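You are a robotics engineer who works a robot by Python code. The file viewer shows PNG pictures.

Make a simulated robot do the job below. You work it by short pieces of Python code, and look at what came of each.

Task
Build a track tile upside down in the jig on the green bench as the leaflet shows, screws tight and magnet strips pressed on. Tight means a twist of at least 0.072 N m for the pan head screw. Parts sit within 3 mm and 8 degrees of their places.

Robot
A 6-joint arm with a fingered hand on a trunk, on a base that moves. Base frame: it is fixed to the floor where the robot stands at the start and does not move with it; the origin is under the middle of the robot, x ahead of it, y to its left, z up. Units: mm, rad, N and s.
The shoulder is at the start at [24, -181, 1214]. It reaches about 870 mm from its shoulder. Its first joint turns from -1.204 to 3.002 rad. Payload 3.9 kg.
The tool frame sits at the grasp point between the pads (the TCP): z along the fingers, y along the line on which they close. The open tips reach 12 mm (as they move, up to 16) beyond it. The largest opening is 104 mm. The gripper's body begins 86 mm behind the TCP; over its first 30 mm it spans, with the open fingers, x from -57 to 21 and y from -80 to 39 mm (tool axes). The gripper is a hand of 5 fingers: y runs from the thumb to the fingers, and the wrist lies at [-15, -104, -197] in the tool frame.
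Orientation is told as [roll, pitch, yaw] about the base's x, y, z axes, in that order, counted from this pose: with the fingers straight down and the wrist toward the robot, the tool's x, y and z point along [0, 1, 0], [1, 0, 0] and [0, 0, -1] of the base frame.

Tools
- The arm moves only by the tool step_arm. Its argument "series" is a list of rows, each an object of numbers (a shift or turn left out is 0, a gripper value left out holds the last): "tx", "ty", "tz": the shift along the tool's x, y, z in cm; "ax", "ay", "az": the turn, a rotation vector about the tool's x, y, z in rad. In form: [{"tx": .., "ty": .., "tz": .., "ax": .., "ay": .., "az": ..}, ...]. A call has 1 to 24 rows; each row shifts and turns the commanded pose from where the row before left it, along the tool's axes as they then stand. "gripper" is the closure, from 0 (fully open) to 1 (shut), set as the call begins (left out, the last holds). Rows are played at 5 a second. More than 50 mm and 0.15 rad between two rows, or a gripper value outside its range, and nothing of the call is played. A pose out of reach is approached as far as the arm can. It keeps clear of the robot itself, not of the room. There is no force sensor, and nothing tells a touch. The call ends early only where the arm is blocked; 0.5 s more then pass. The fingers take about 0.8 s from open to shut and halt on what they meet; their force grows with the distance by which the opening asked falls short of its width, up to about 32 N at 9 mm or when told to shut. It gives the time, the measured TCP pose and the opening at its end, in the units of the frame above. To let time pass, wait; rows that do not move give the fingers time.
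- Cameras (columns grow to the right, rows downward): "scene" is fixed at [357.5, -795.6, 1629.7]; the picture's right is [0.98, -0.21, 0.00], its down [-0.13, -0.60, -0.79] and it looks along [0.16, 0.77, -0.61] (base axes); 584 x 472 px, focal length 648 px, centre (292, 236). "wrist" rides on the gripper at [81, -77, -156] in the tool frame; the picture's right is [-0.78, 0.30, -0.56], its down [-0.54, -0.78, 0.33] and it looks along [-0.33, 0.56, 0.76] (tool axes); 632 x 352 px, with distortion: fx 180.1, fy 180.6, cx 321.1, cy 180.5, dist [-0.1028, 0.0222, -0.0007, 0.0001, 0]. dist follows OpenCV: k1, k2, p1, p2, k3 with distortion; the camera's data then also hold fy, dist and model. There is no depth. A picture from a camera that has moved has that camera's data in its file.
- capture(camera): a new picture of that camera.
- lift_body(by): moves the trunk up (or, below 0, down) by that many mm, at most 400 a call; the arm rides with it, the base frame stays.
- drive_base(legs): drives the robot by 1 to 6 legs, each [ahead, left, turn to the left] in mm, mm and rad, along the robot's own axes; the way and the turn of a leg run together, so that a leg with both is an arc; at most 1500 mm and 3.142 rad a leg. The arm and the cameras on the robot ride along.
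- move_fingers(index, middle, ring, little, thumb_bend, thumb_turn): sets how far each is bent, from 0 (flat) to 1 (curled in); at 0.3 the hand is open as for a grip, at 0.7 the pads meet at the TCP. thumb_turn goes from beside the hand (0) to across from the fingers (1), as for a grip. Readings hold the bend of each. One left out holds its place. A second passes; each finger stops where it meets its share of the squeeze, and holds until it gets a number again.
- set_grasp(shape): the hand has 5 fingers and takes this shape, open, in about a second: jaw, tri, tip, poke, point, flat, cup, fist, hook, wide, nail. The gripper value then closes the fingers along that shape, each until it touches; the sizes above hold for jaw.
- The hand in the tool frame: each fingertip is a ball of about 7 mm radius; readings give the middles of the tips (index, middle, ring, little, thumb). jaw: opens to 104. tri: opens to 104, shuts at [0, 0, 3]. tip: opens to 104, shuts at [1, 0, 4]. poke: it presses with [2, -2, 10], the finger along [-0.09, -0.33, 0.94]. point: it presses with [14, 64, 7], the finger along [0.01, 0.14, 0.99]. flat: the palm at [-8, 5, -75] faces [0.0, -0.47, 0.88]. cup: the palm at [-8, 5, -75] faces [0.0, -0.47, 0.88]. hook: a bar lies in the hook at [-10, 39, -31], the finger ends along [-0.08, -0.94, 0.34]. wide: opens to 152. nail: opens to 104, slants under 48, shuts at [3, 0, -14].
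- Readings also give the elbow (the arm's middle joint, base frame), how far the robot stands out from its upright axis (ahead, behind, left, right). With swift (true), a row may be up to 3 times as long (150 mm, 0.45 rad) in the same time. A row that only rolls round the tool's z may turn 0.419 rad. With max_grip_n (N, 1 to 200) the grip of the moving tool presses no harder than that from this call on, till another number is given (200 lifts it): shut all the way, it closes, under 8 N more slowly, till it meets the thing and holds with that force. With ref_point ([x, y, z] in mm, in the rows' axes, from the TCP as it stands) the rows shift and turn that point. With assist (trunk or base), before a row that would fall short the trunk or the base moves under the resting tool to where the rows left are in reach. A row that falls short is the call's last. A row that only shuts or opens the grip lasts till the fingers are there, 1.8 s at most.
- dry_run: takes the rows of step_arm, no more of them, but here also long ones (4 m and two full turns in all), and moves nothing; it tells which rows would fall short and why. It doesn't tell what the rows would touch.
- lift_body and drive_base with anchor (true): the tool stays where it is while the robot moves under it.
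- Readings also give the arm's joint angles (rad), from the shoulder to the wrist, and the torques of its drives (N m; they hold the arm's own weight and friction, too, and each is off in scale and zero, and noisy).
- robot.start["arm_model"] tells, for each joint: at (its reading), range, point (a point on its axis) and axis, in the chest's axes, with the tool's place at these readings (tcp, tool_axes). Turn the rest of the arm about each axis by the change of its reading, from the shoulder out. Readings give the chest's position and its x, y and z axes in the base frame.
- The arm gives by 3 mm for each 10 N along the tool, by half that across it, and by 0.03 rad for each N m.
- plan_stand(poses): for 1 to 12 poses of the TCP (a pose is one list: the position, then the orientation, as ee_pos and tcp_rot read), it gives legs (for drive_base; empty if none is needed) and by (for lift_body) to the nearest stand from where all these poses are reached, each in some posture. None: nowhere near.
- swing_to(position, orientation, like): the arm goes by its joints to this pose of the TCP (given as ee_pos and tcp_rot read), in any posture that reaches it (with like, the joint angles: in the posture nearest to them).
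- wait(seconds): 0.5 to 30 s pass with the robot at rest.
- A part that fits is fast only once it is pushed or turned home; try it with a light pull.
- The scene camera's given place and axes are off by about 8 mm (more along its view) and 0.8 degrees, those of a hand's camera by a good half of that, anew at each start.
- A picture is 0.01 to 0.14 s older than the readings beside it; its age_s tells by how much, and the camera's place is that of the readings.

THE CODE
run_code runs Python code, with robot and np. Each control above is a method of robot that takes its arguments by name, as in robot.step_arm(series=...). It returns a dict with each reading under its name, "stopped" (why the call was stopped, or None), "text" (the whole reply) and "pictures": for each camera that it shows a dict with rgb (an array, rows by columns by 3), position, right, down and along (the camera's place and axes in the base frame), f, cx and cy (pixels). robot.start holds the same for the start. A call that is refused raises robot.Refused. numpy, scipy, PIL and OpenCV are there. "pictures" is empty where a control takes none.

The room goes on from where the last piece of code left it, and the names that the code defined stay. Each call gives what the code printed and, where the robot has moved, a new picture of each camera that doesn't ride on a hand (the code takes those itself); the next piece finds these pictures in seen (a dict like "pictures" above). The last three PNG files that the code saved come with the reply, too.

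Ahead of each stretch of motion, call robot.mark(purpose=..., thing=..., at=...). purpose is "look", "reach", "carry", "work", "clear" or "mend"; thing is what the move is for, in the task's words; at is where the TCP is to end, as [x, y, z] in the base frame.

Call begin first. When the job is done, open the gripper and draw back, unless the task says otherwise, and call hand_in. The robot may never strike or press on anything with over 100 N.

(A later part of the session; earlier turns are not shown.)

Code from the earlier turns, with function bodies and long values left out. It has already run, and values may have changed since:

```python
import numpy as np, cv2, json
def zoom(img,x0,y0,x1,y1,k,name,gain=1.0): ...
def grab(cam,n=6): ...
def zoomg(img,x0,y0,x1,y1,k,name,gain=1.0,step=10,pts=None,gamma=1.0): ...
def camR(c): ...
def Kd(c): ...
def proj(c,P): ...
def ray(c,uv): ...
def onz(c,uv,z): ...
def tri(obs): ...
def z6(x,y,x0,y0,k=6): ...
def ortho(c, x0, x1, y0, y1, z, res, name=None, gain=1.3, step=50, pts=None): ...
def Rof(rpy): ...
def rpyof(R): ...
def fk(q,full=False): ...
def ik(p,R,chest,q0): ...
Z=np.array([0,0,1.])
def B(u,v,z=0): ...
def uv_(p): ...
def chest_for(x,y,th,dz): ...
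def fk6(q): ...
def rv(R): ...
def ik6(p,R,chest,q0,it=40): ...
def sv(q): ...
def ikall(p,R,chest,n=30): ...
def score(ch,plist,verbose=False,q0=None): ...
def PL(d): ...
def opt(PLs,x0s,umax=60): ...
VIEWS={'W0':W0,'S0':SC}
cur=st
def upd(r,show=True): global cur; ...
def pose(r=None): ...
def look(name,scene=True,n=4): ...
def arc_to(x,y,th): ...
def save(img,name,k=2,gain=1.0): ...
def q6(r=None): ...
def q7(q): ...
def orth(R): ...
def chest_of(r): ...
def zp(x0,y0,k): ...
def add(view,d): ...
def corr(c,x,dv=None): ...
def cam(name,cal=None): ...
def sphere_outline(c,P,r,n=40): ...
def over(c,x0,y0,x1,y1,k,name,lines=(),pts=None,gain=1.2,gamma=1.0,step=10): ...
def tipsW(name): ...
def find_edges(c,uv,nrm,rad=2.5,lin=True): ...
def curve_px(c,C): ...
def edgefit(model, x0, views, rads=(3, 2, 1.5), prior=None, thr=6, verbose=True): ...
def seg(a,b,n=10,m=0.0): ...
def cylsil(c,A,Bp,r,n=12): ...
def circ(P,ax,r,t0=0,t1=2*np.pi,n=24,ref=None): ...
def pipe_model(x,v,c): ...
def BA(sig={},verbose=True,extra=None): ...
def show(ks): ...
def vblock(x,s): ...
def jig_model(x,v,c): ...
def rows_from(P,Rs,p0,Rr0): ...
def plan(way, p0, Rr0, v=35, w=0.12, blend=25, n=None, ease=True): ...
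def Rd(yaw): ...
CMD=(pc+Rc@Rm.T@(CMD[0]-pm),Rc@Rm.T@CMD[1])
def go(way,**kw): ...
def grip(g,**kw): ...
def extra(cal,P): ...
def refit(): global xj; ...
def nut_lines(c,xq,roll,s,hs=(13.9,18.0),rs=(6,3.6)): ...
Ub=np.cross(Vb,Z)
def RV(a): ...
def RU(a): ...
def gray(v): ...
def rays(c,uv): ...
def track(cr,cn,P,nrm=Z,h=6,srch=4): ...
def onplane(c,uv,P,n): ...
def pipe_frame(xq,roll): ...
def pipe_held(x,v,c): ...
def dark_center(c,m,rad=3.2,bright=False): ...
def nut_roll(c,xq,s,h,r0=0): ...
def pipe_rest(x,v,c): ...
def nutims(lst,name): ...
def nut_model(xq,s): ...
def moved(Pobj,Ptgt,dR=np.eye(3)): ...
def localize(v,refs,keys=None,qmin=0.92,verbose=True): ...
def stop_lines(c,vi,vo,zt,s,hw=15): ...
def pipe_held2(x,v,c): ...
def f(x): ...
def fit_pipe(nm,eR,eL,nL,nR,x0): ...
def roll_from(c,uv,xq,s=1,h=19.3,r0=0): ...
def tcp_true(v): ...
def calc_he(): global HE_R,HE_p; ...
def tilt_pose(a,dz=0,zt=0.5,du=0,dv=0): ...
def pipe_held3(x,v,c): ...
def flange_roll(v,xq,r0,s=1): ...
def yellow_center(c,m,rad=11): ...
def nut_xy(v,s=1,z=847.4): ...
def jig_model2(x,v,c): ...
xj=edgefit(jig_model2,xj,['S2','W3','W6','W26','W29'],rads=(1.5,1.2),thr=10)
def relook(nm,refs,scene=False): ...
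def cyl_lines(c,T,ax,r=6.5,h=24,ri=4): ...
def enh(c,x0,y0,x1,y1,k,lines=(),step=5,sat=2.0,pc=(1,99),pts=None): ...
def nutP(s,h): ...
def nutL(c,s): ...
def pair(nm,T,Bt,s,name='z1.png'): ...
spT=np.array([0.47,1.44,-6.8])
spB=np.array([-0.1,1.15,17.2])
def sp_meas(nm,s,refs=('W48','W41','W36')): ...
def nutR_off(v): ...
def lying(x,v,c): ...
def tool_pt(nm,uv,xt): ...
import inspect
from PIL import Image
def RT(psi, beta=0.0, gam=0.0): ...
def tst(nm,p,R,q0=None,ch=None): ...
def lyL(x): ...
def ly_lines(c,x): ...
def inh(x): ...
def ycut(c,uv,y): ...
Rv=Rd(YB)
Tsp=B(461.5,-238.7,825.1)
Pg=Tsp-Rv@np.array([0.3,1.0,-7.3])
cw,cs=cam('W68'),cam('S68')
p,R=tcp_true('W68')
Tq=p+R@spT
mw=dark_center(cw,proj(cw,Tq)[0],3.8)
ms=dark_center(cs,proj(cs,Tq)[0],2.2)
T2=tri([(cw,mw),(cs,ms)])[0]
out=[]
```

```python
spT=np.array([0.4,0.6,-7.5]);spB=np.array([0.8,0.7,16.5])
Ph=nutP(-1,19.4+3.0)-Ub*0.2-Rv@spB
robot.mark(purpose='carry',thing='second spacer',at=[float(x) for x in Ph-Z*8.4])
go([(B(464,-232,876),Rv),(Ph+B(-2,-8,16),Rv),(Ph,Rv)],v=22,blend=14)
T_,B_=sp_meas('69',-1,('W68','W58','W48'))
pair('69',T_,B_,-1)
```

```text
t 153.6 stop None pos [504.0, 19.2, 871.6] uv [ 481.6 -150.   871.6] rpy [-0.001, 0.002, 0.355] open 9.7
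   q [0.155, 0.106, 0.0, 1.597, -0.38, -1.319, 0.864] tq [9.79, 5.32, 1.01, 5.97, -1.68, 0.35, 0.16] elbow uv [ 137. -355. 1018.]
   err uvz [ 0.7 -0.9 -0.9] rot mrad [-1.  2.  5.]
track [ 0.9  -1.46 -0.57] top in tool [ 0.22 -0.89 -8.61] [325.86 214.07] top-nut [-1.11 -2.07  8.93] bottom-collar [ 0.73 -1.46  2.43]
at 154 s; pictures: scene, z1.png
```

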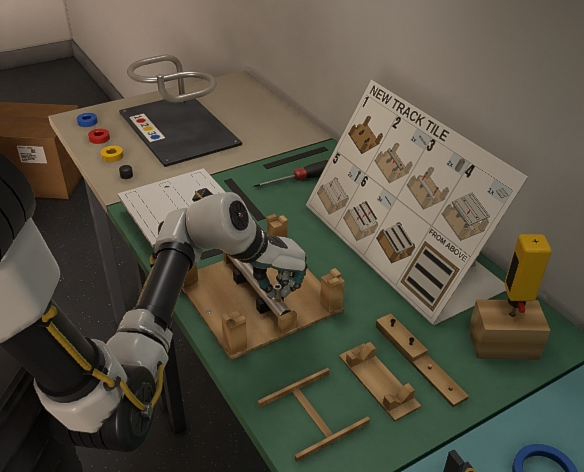

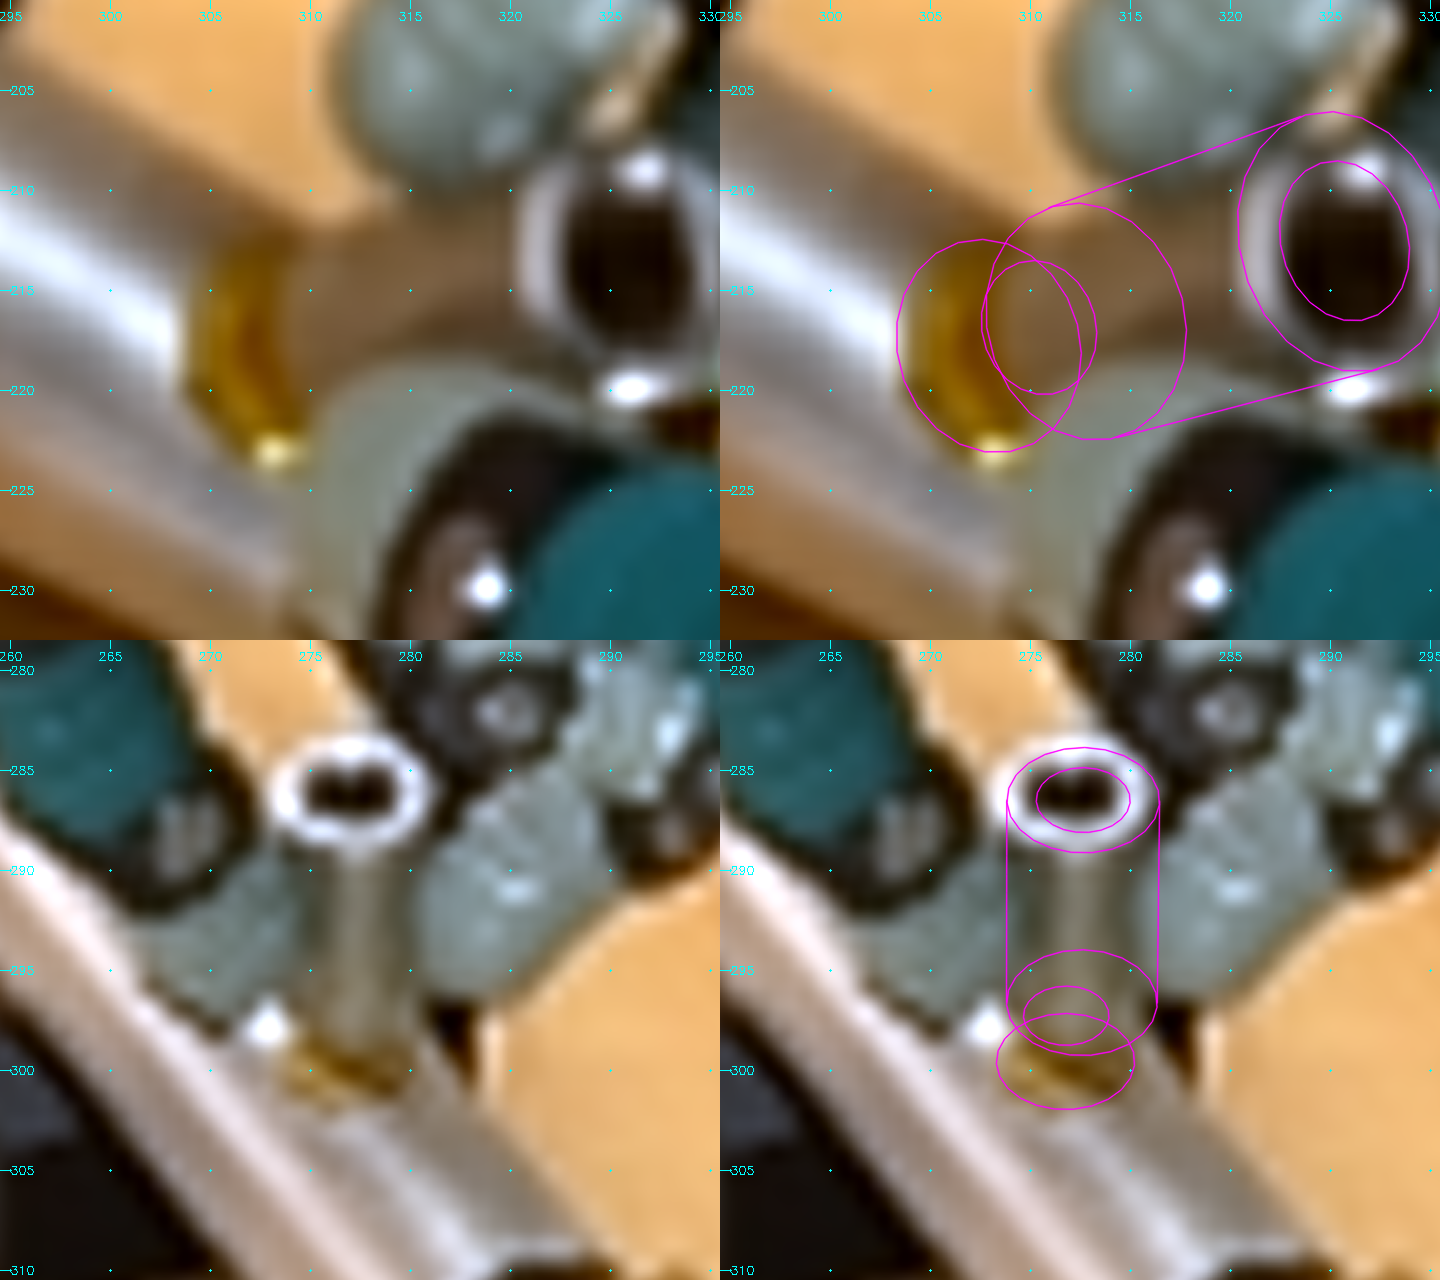

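```python
cw,cs=cam('W69'),cam('S69');p,R=tcp_true('W69')
Tt,r1=tri([(cw,np.array([325.86,214.07])),(cs,np.array([277.1,286.1]))]);Bb,r2=tri([(cw,np.array([313.3,217.6])),(cs,np.array([277.4,296.2]))])
print(uv_(Tt-nutP(-1,38)),r1,uv_(Bb-nutP(-1,19.4)),r2,np.linalg.norm(Tt-Bb),R.T@(Tt-p),R.T@(Bb-p))
def mdl(x,v,c):
    Bq=Tt+np.array([x[0],x[1],-24.]);ax=(Tt-Bq)/np.linalg.norm(Tt-Bq)
    w=c['position']-Bq;w-=ax*(w@ax)
    if v[0]=='W':
        L=[circ(Bq,ax,6.5,-1.3,0.6,10,ref=w)] ; 
        L=[circ(Bq,ax,6.5,-1.2,1.2,14,ref=w)]
        return L
    return [circ(Bq,ax,6.5,-0.8,0.8,8,ref=w)]
pair('69',Tt,Bb,-1)
```

```text
[-1.16 -1.98  9.08] [array([ 0.25, -0.41]), array([-0.21,  0.18])] [-0.25 -1.88  3.81] [array([ 0.23, -0.34]), array([-0.21,  0.15])] 23.88540234095432 [ 0.3  -0.94 -8.76] [ 0.4  -0.29 15.12]
at 154 s; pictures: z1.png
```

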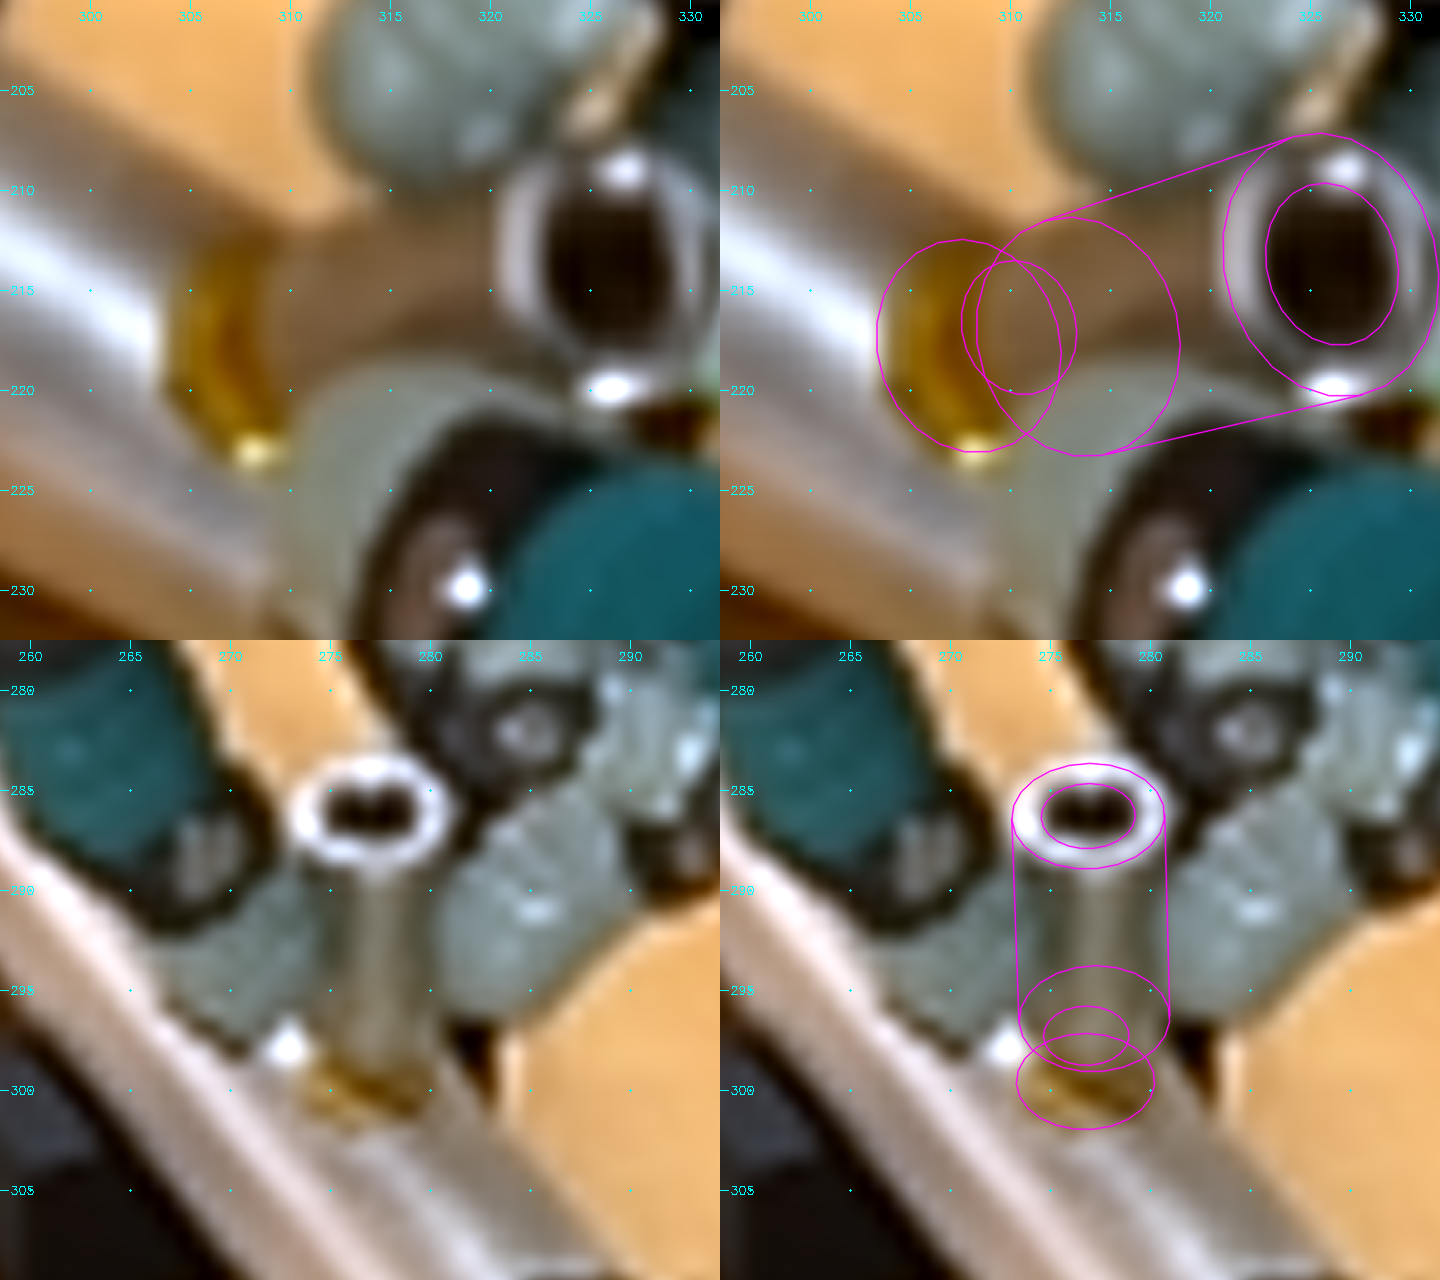

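```python
spT=R.T@(Tt-p);spB=R.T@(Bb-p)
Bc=CMD[0]+CMD[1]@spB
go([moved(Bc,Bc+B(-0.1,1.4,-1.6),RV(0.028))],n=1)
T_,B_=sp_meas('70',-1,('W69','W68','W58'))
pair('70',T_,B_,-1)
```

```text
t 154.3 stop None pos [504.2, 20.1, 870.2] uv [ 482.  -149.2  870.2] rpy [-0.001, 0.028, 0.355] open 9.3
   q [0.169, 0.113, 0.0, 1.587, -0.351, -1.34, 0.857] tq [10.59, 4.16, 0.82, 5.63, -1.84, 0.46, 0.16] elbow uv [ 142. -355. 1021.]
   err uvz [ 0.9 -1.5 -0.7] rot mrad [-1. -0.  5.]
track [ 0.68 -2.   -0.69] top in tool [ 0.22 -1.06 -8.69] [325.92 214.1 ] top-nut [-0.94 -1.22  7.31] bottom-collar [-0.57 -0.99  2.09]
at 154 s; pictures: scene, z1.png
```

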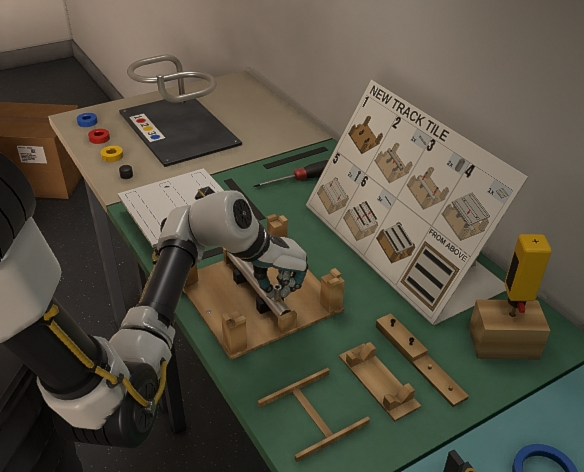

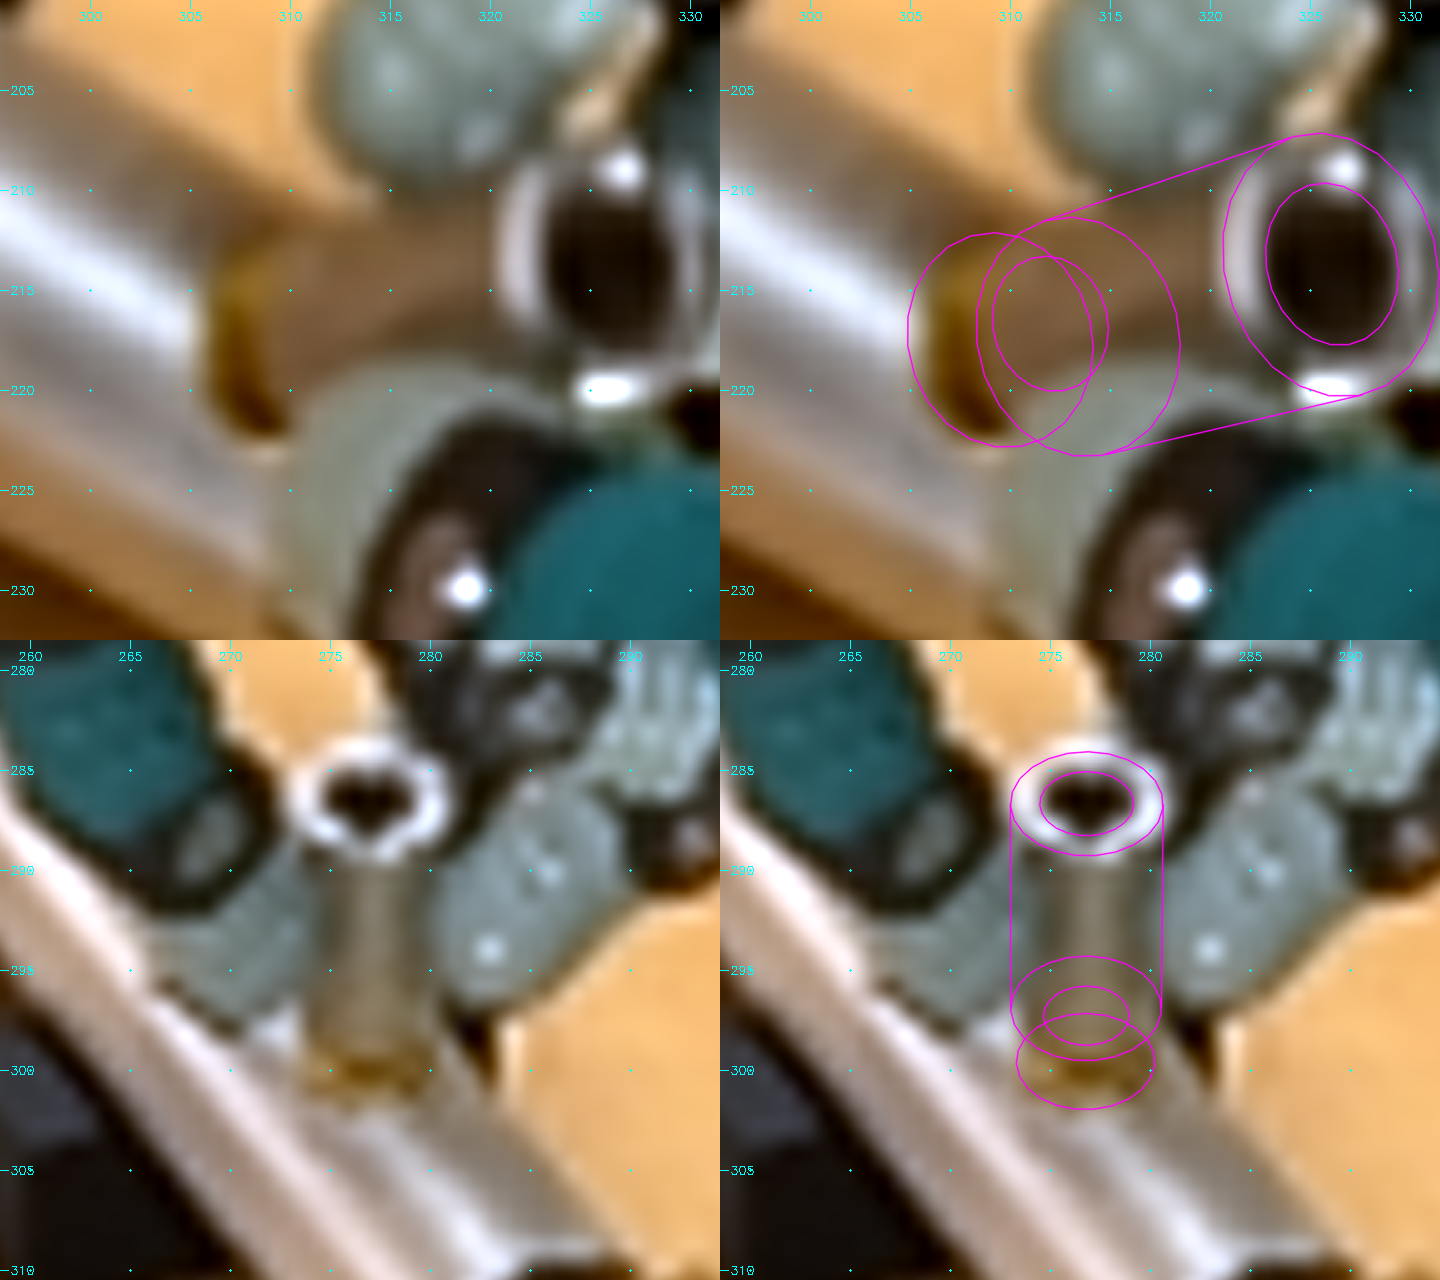

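```python
go([(CMD[0]+B(0.2,0.6,-1.2),CMD[1])],n=1)
T_,B_=sp_meas('71',-1,('W70','W69','W68'))
pair('71',T_,B_,-1)
```

```text
t 154.8 stop None pos [504.7, 22.0, 868.1] uv [ 483.1 -147.6  868.1] rpy [-0.003, 0.03, 0.355] open 9.1
   q [0.171, 0.112, 0.0, 1.576, -0.353, -1.333, 0.859] tq [11.0, 4.11, 0.91, 5.66, -1.86, 0.47, 0.2] elbow uv [ 143. -352. 1020.]
   err uvz [ 1.8 -0.5 -1.6] rot mrad [-3.   2.   5.1]
track [ 0.9  -1.7  -1.74] top in tool [ 0.6  -0.54 -8.88] [325.86 213.45] top-nut [-0.01  0.08  5.24] bottom-collar [-0.15 -0.11 -0.16]
at 155 s; pictures: scene, z1.png
```

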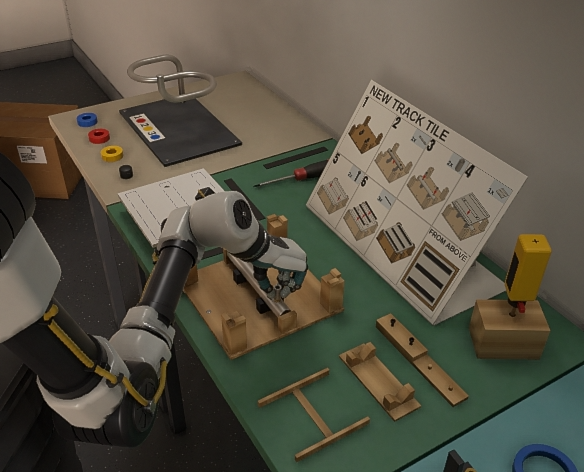

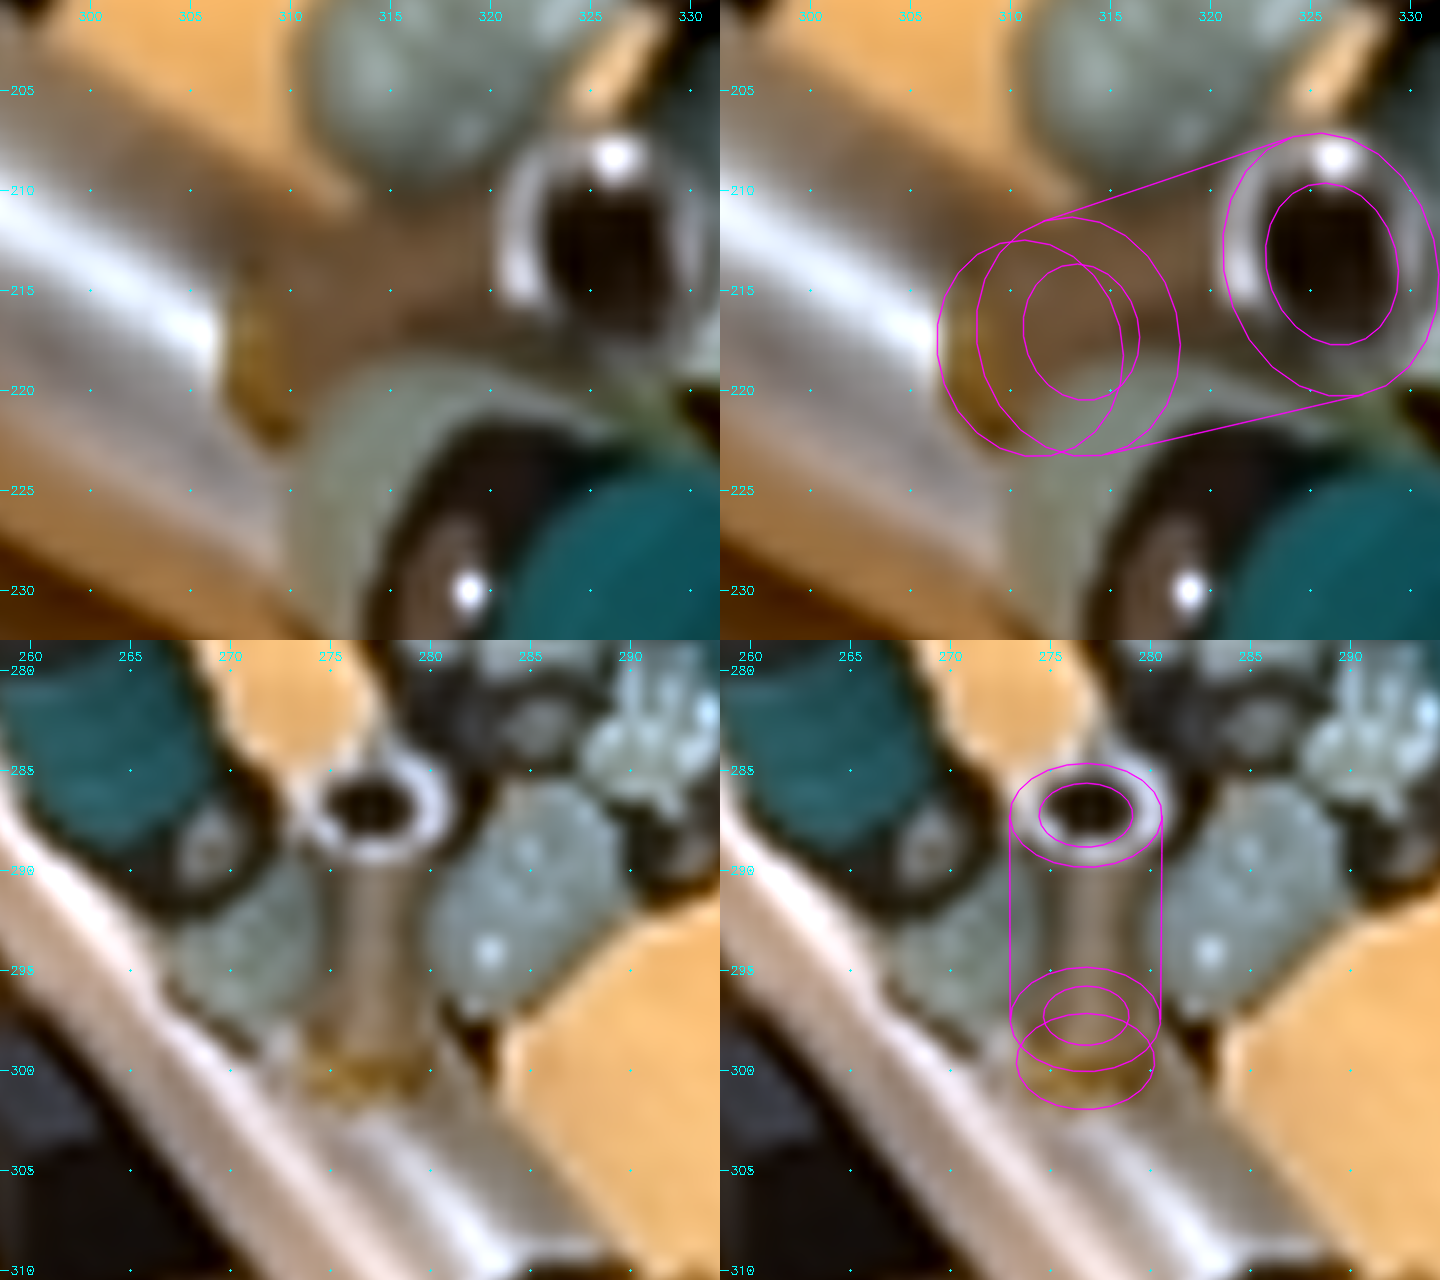

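```python
go([(CMD[0]+B(-0.3,-0.3,-2.0),CMD[1])],n=1)
T_,B_=sp_meas('72',-1,('W71','W70','W69'))
pair('72',T_,B_,-1)
```

```text
t 155.5 stop None pos [505.5, 20.8, 865.9] uv [ 483.5 -149.   865.9] rpy [-0.001, 0.028, 0.357] open 9.1
   q [0.168, 0.113, 0.0, 1.576, -0.351, -1.33, 0.862] tq [10.22, 5.61, 0.69, 5.95, -1.81, 0.31, 0.14] elbow uv [ 143. -352. 1021.]
   err uvz [ 2.4 -1.6 -1.8] rot mrad [-1. -0.  7.]
track [ 1.42 -2.77 -0.98] top in tool [ 0.71 -0.44 -8.97] [325.87 213.29] top-nut [ 0.32 -1.18  4.09] bottom-collar [ 0.09 -1.46 -1.4 ]
at 156 s; pictures: scene, z1.png
```

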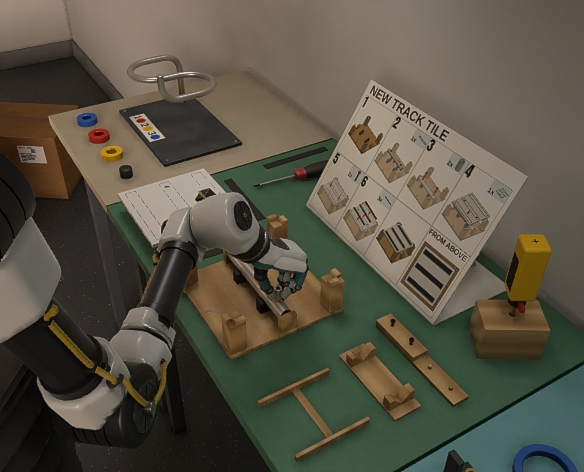

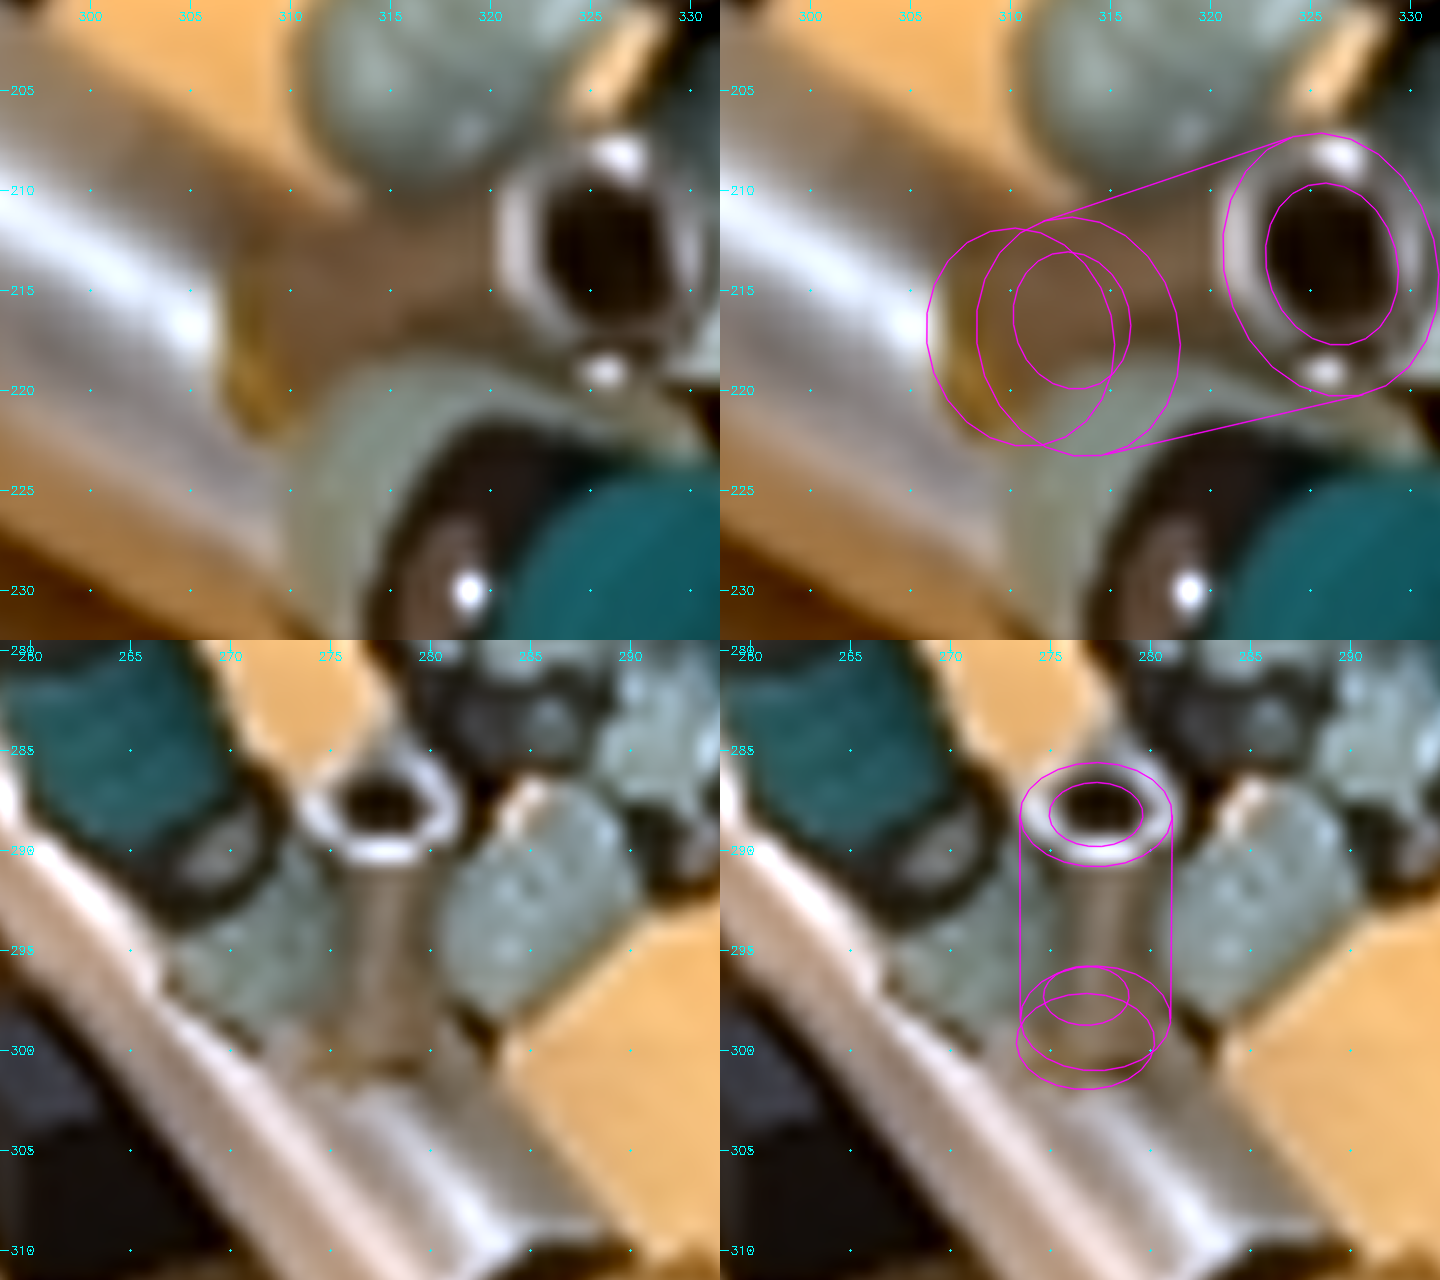

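```python
go([(CMD[0]+B(-0.4,0.6,-3.2),CMD[1])],n=2)
T_,B_=sp_meas('73',-1,('W72','W71','W69'))
pair('73',T_,B_,-1)
```

```text
t 156.2 stop None pos [503.3, 21.9, 865.6] uv [ 481.8 -147.2  865.6] rpy [-0.001, 0.028, 0.357] open 9.1
   q [0.168, 0.108, 0.0, 1.571, -0.358, -1.323, 0.864] tq [9.92, 3.35, 0.79, 5.62, -1.52, 0.45, 0.22] elbow uv [ 140. -352. 1019.]
   err uvz [ 1.1 -0.4  1.1] rot mrad [-1. -0.  7.]
track [ 0.8  -1.94  0.26] top in tool [ 0.84 -0.67 -9.02] [325.73 213.42] top-nut [-0.94  0.38  2.19] bottom-collar [-0.93 -0.05 -3.36]
at 156 s; pictures: scene, z1.png
```

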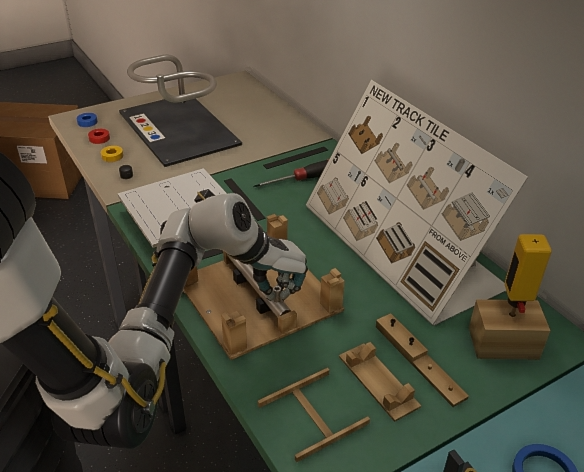

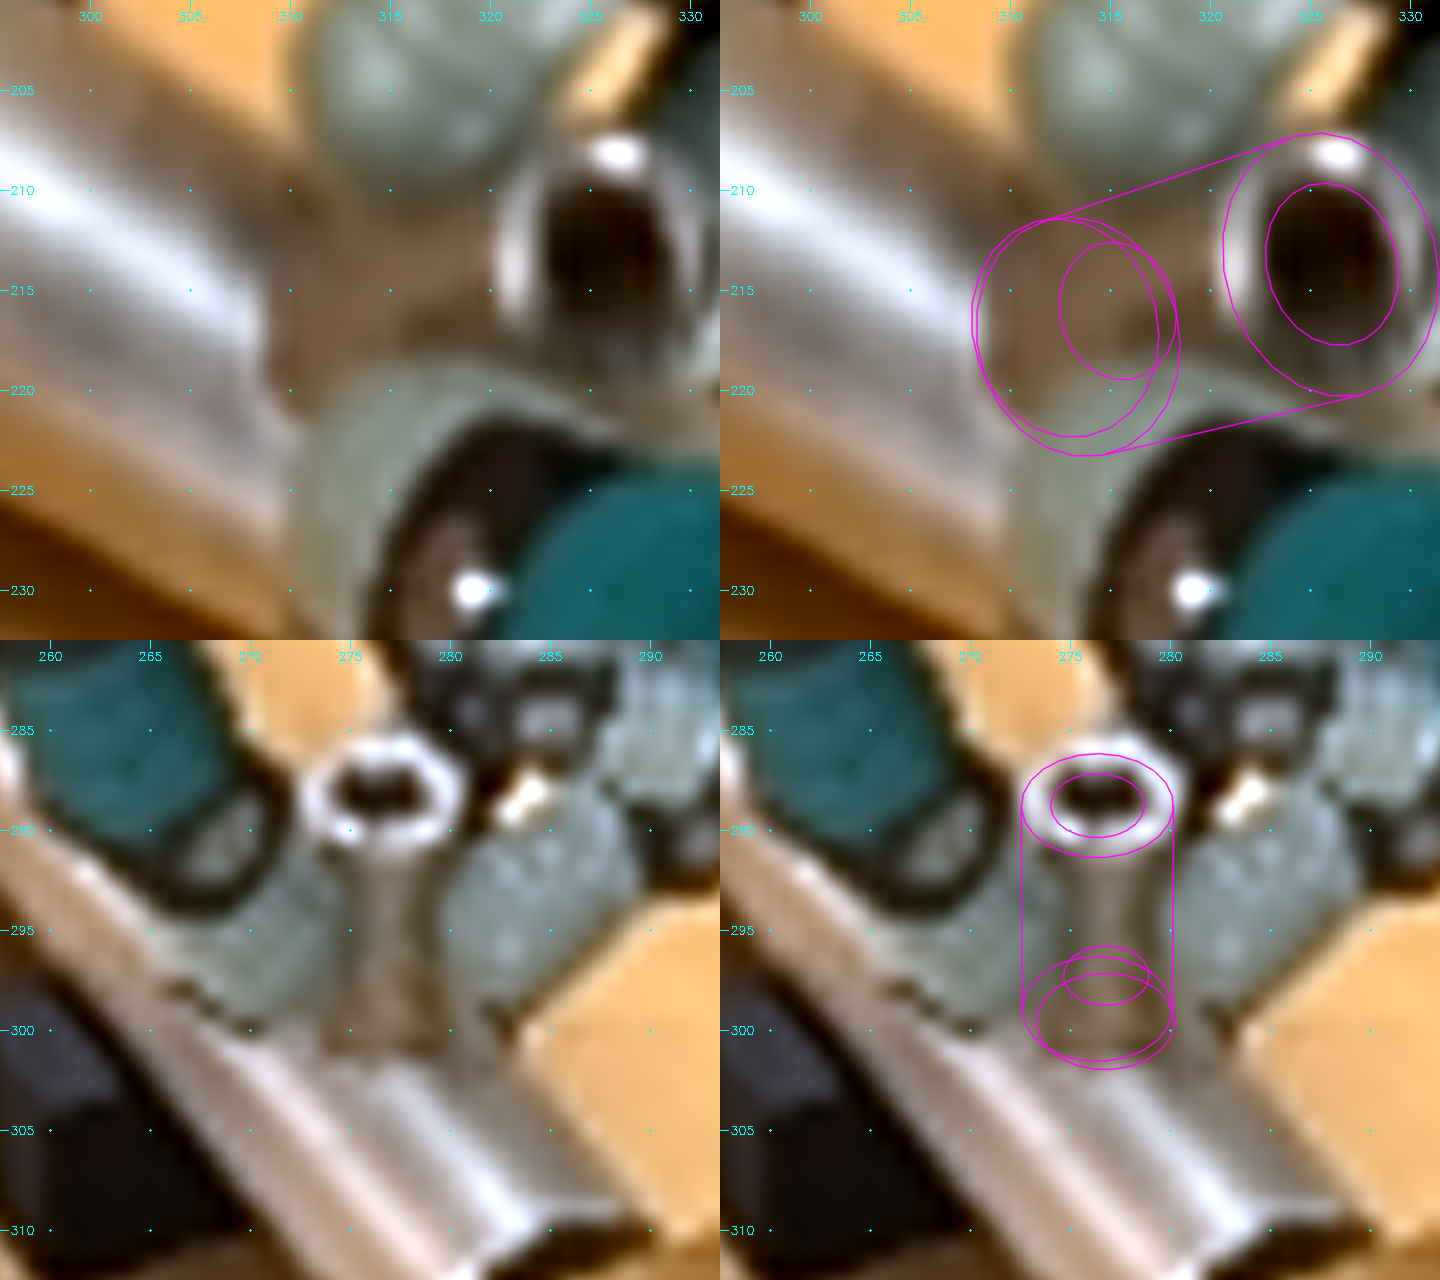

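```python
robot.mark(purpose='clear',thing='second spacer',at=[float(x) for x in CMD[0]+Z*50])
grip(0.78,n=3)
T_,B_=sp_meas('74',-1,('W73','W72','W69'))
pair('74',nutP(-1,39),nutP(-1,15),-1)
cw,cs=cam('W74'),cam('S74')
save(cw,'w.png',2,1.2)
```

```text
t 157.9 stop None pos [502.9, 21.9, 865.4] uv [ 481.4 -147.1  865.4] rpy [-0.001, 0.028, 0.357] open 24.7
   q [0.168, 0.108, 0.0, 1.571, -0.358, -1.323, 0.864] tq [10.74, 5.28, 0.97, 5.76, -1.74, 0.4, 0.14] elbow uv [ 140. -352. 1019.]
   tips [[8.9, 19.3, 4.1], [-9.1, 19.3, 3.6], [-25.5, -7.0, -56.0], [-35.9, -7.9, -62.8], [-0.2, -18.6, 1.9]] [0.61, 0.61, 0.95, 0.96, 0.6, 1.0]
track [ 0.41 -1.73  0.03] top in tool [-0.06 -0.07 -8.59] [326.4  213.31] top-nut [-0.73 -0.3   1.5 ] bottom-collar [-1.33  0.17 -3.59]
at 158 s; pictures: scene, z1.png, w.png
```

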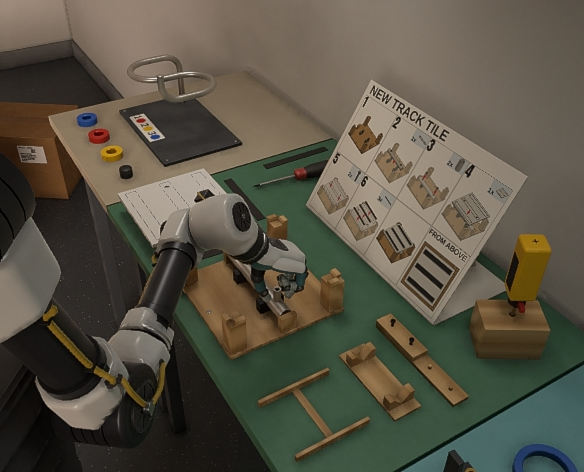

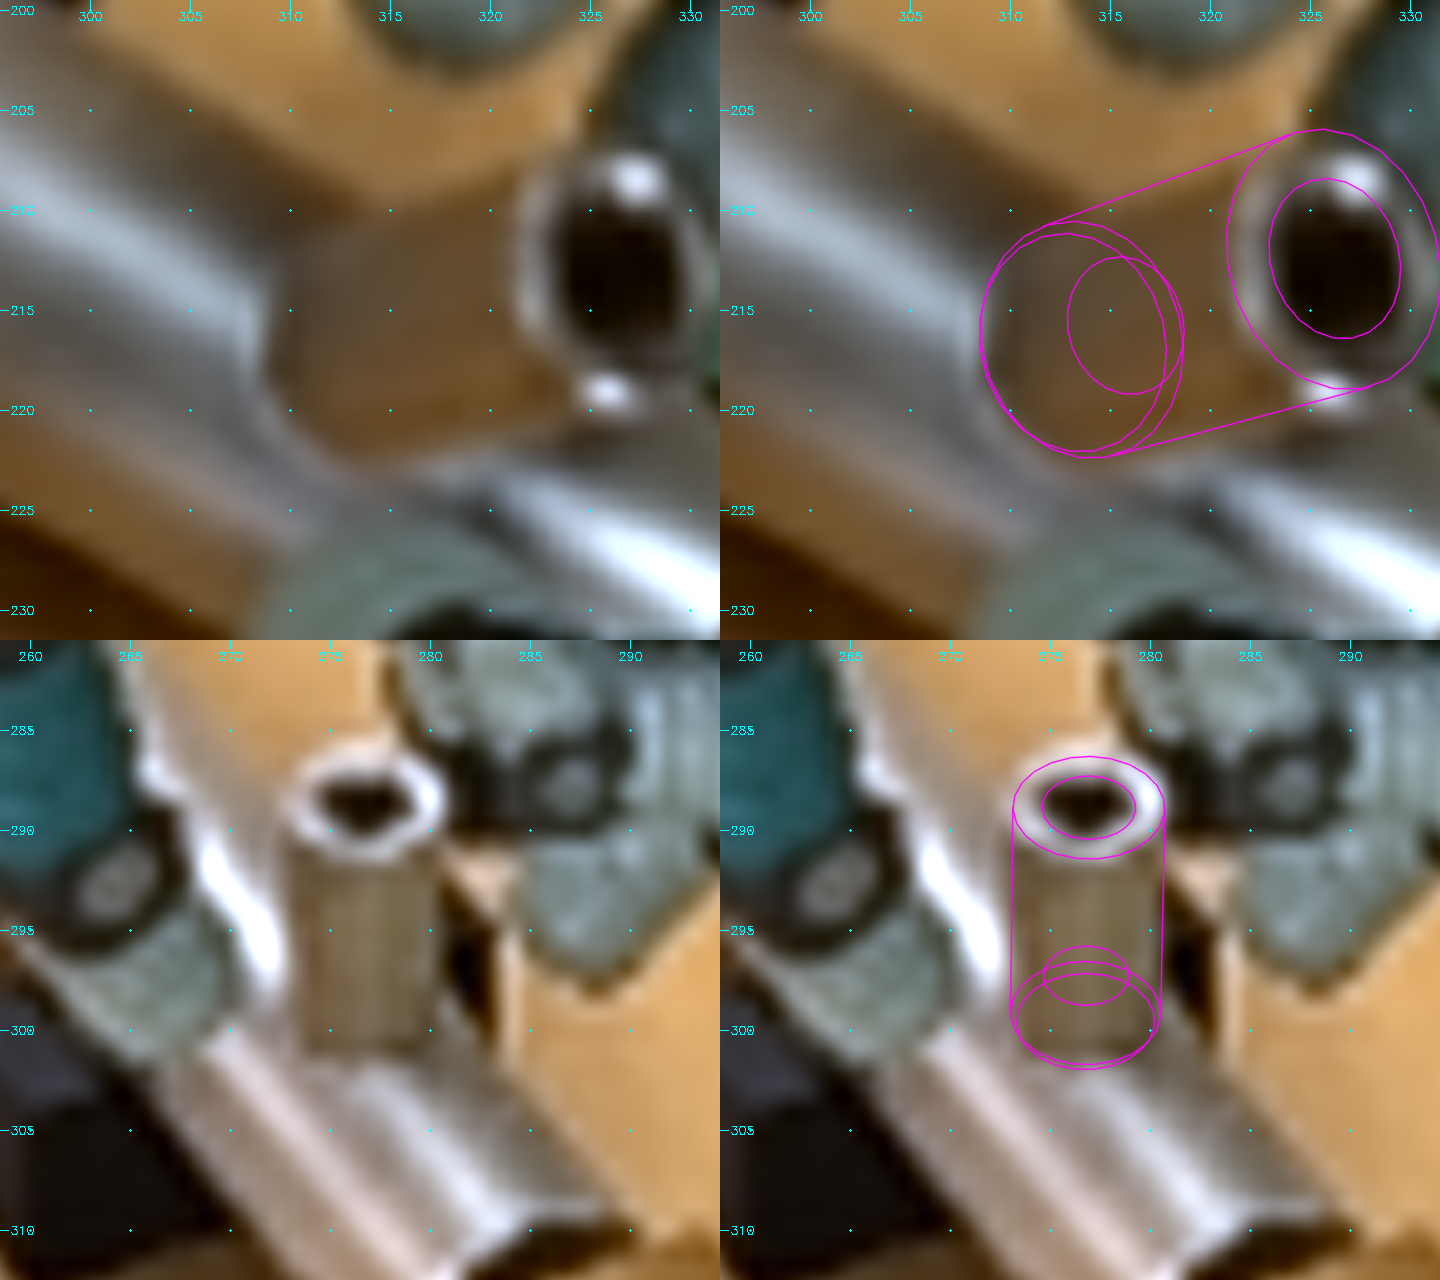

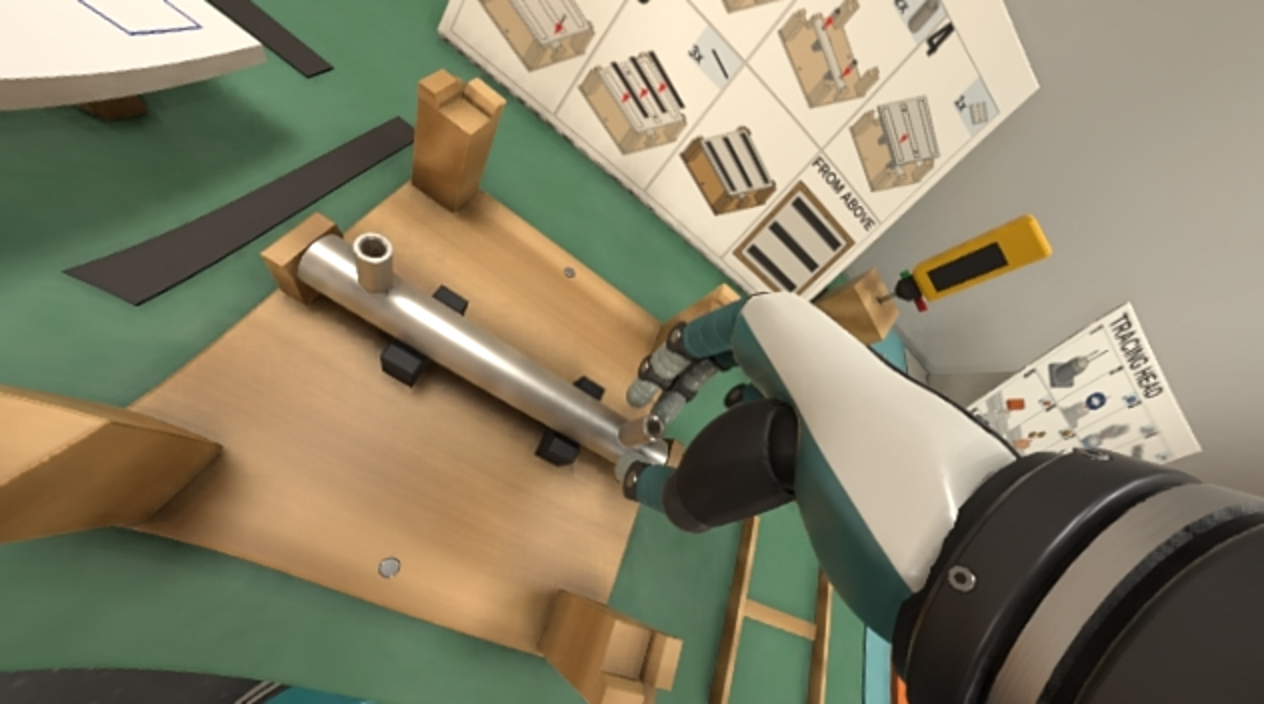

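```python
print(sorted(VIEWS.keys()))
ims=[]
for v in ('W41','W48','W53','W63'):
    c=cam(v);print(v,uv_(c['position']).round())
    ims.append(np.clip(c['rgb']*1.25,0,255).astype(np.uint8))
Image.fromarray(np.concatenate([np.concatenate(ims[:2],1),np.concatenate(ims[2:],1)],0)).resize((1264*5//4,704*5//4),Image.BICUBIC).save('w.png')
zoomg(cam('S66'),110,160,280,275,7,'z1.png',gain=1.7,gamma=0.8,step=10)
```

```text
['S0', 'S1', 'S10', 'S11', 'S12', 'S13', 'S14', 'S15', 'S16', 'S17', 'S19', 'S2', 'S20', 'S21', 'S22', 'S23', 'S24', 'S25', 'S26', 'S29', 'S3', 'S32', 'S33', 'S34', 'S36', 'S37', 'S39', 'S4', 'S40', 'S41', 'S42', 'S44', 'S45', 'S46', 'S47', 'S48', 'S49', 'S5', 'S50', 'S51', 'S52', 'S53', 'S54', 'S55', 'S56', 'S57', 'S58', 'S59', 'S6', 'S60', 'S61', 'S62', 'S63', 'S64', 'S65', 'S66', 'S67', 'S68', 'S69', 'S7', 'S70', 'S71', 'S72', 'S73', 'S74', 'S8', 'S9', 'W0', 'W1', 'W10', 'W11', 'W12', 'W13', 'W14', 'W15', 'W16', 'W17', 'W18', 'W19', 'W2', 'W20', 'W21', 'W22', 'W23', 'W24', 'W25', 'W26', 'W27', 'W28', 'W29', 'W3', 'W30', 'W31', 'W32', 'W33', 'W34', 'W35', 'W36', 'W37', 'W38', 'W39', 'W4', 'W40', 'W41', 'W42', 'W43', 'W44', 'W45', 'W46', 'W47', 'W48', 'W49', 'W5', 'W50', 'W51', 'W52', 'W53', 'W54', 'W55', 'W56', 'W57', 'W58', 'W59', 'W6', 'W60', 'W61', 'W62', 'W63', 'W64', 'W65', 'W66', 'W67', 'W68', 'W69', 'W7', 'W70', 'W71', 'W72', 'W73', 'W74', 'W8', 'W9']
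W41 [ 411.   73. 1036.]
W48 [ 409.   74. 1028.]
W53 [ 403.   71. 1018.]
W63 [ 394. -284.  997.]
at 158 s; pictures: w.png, z1.png
```

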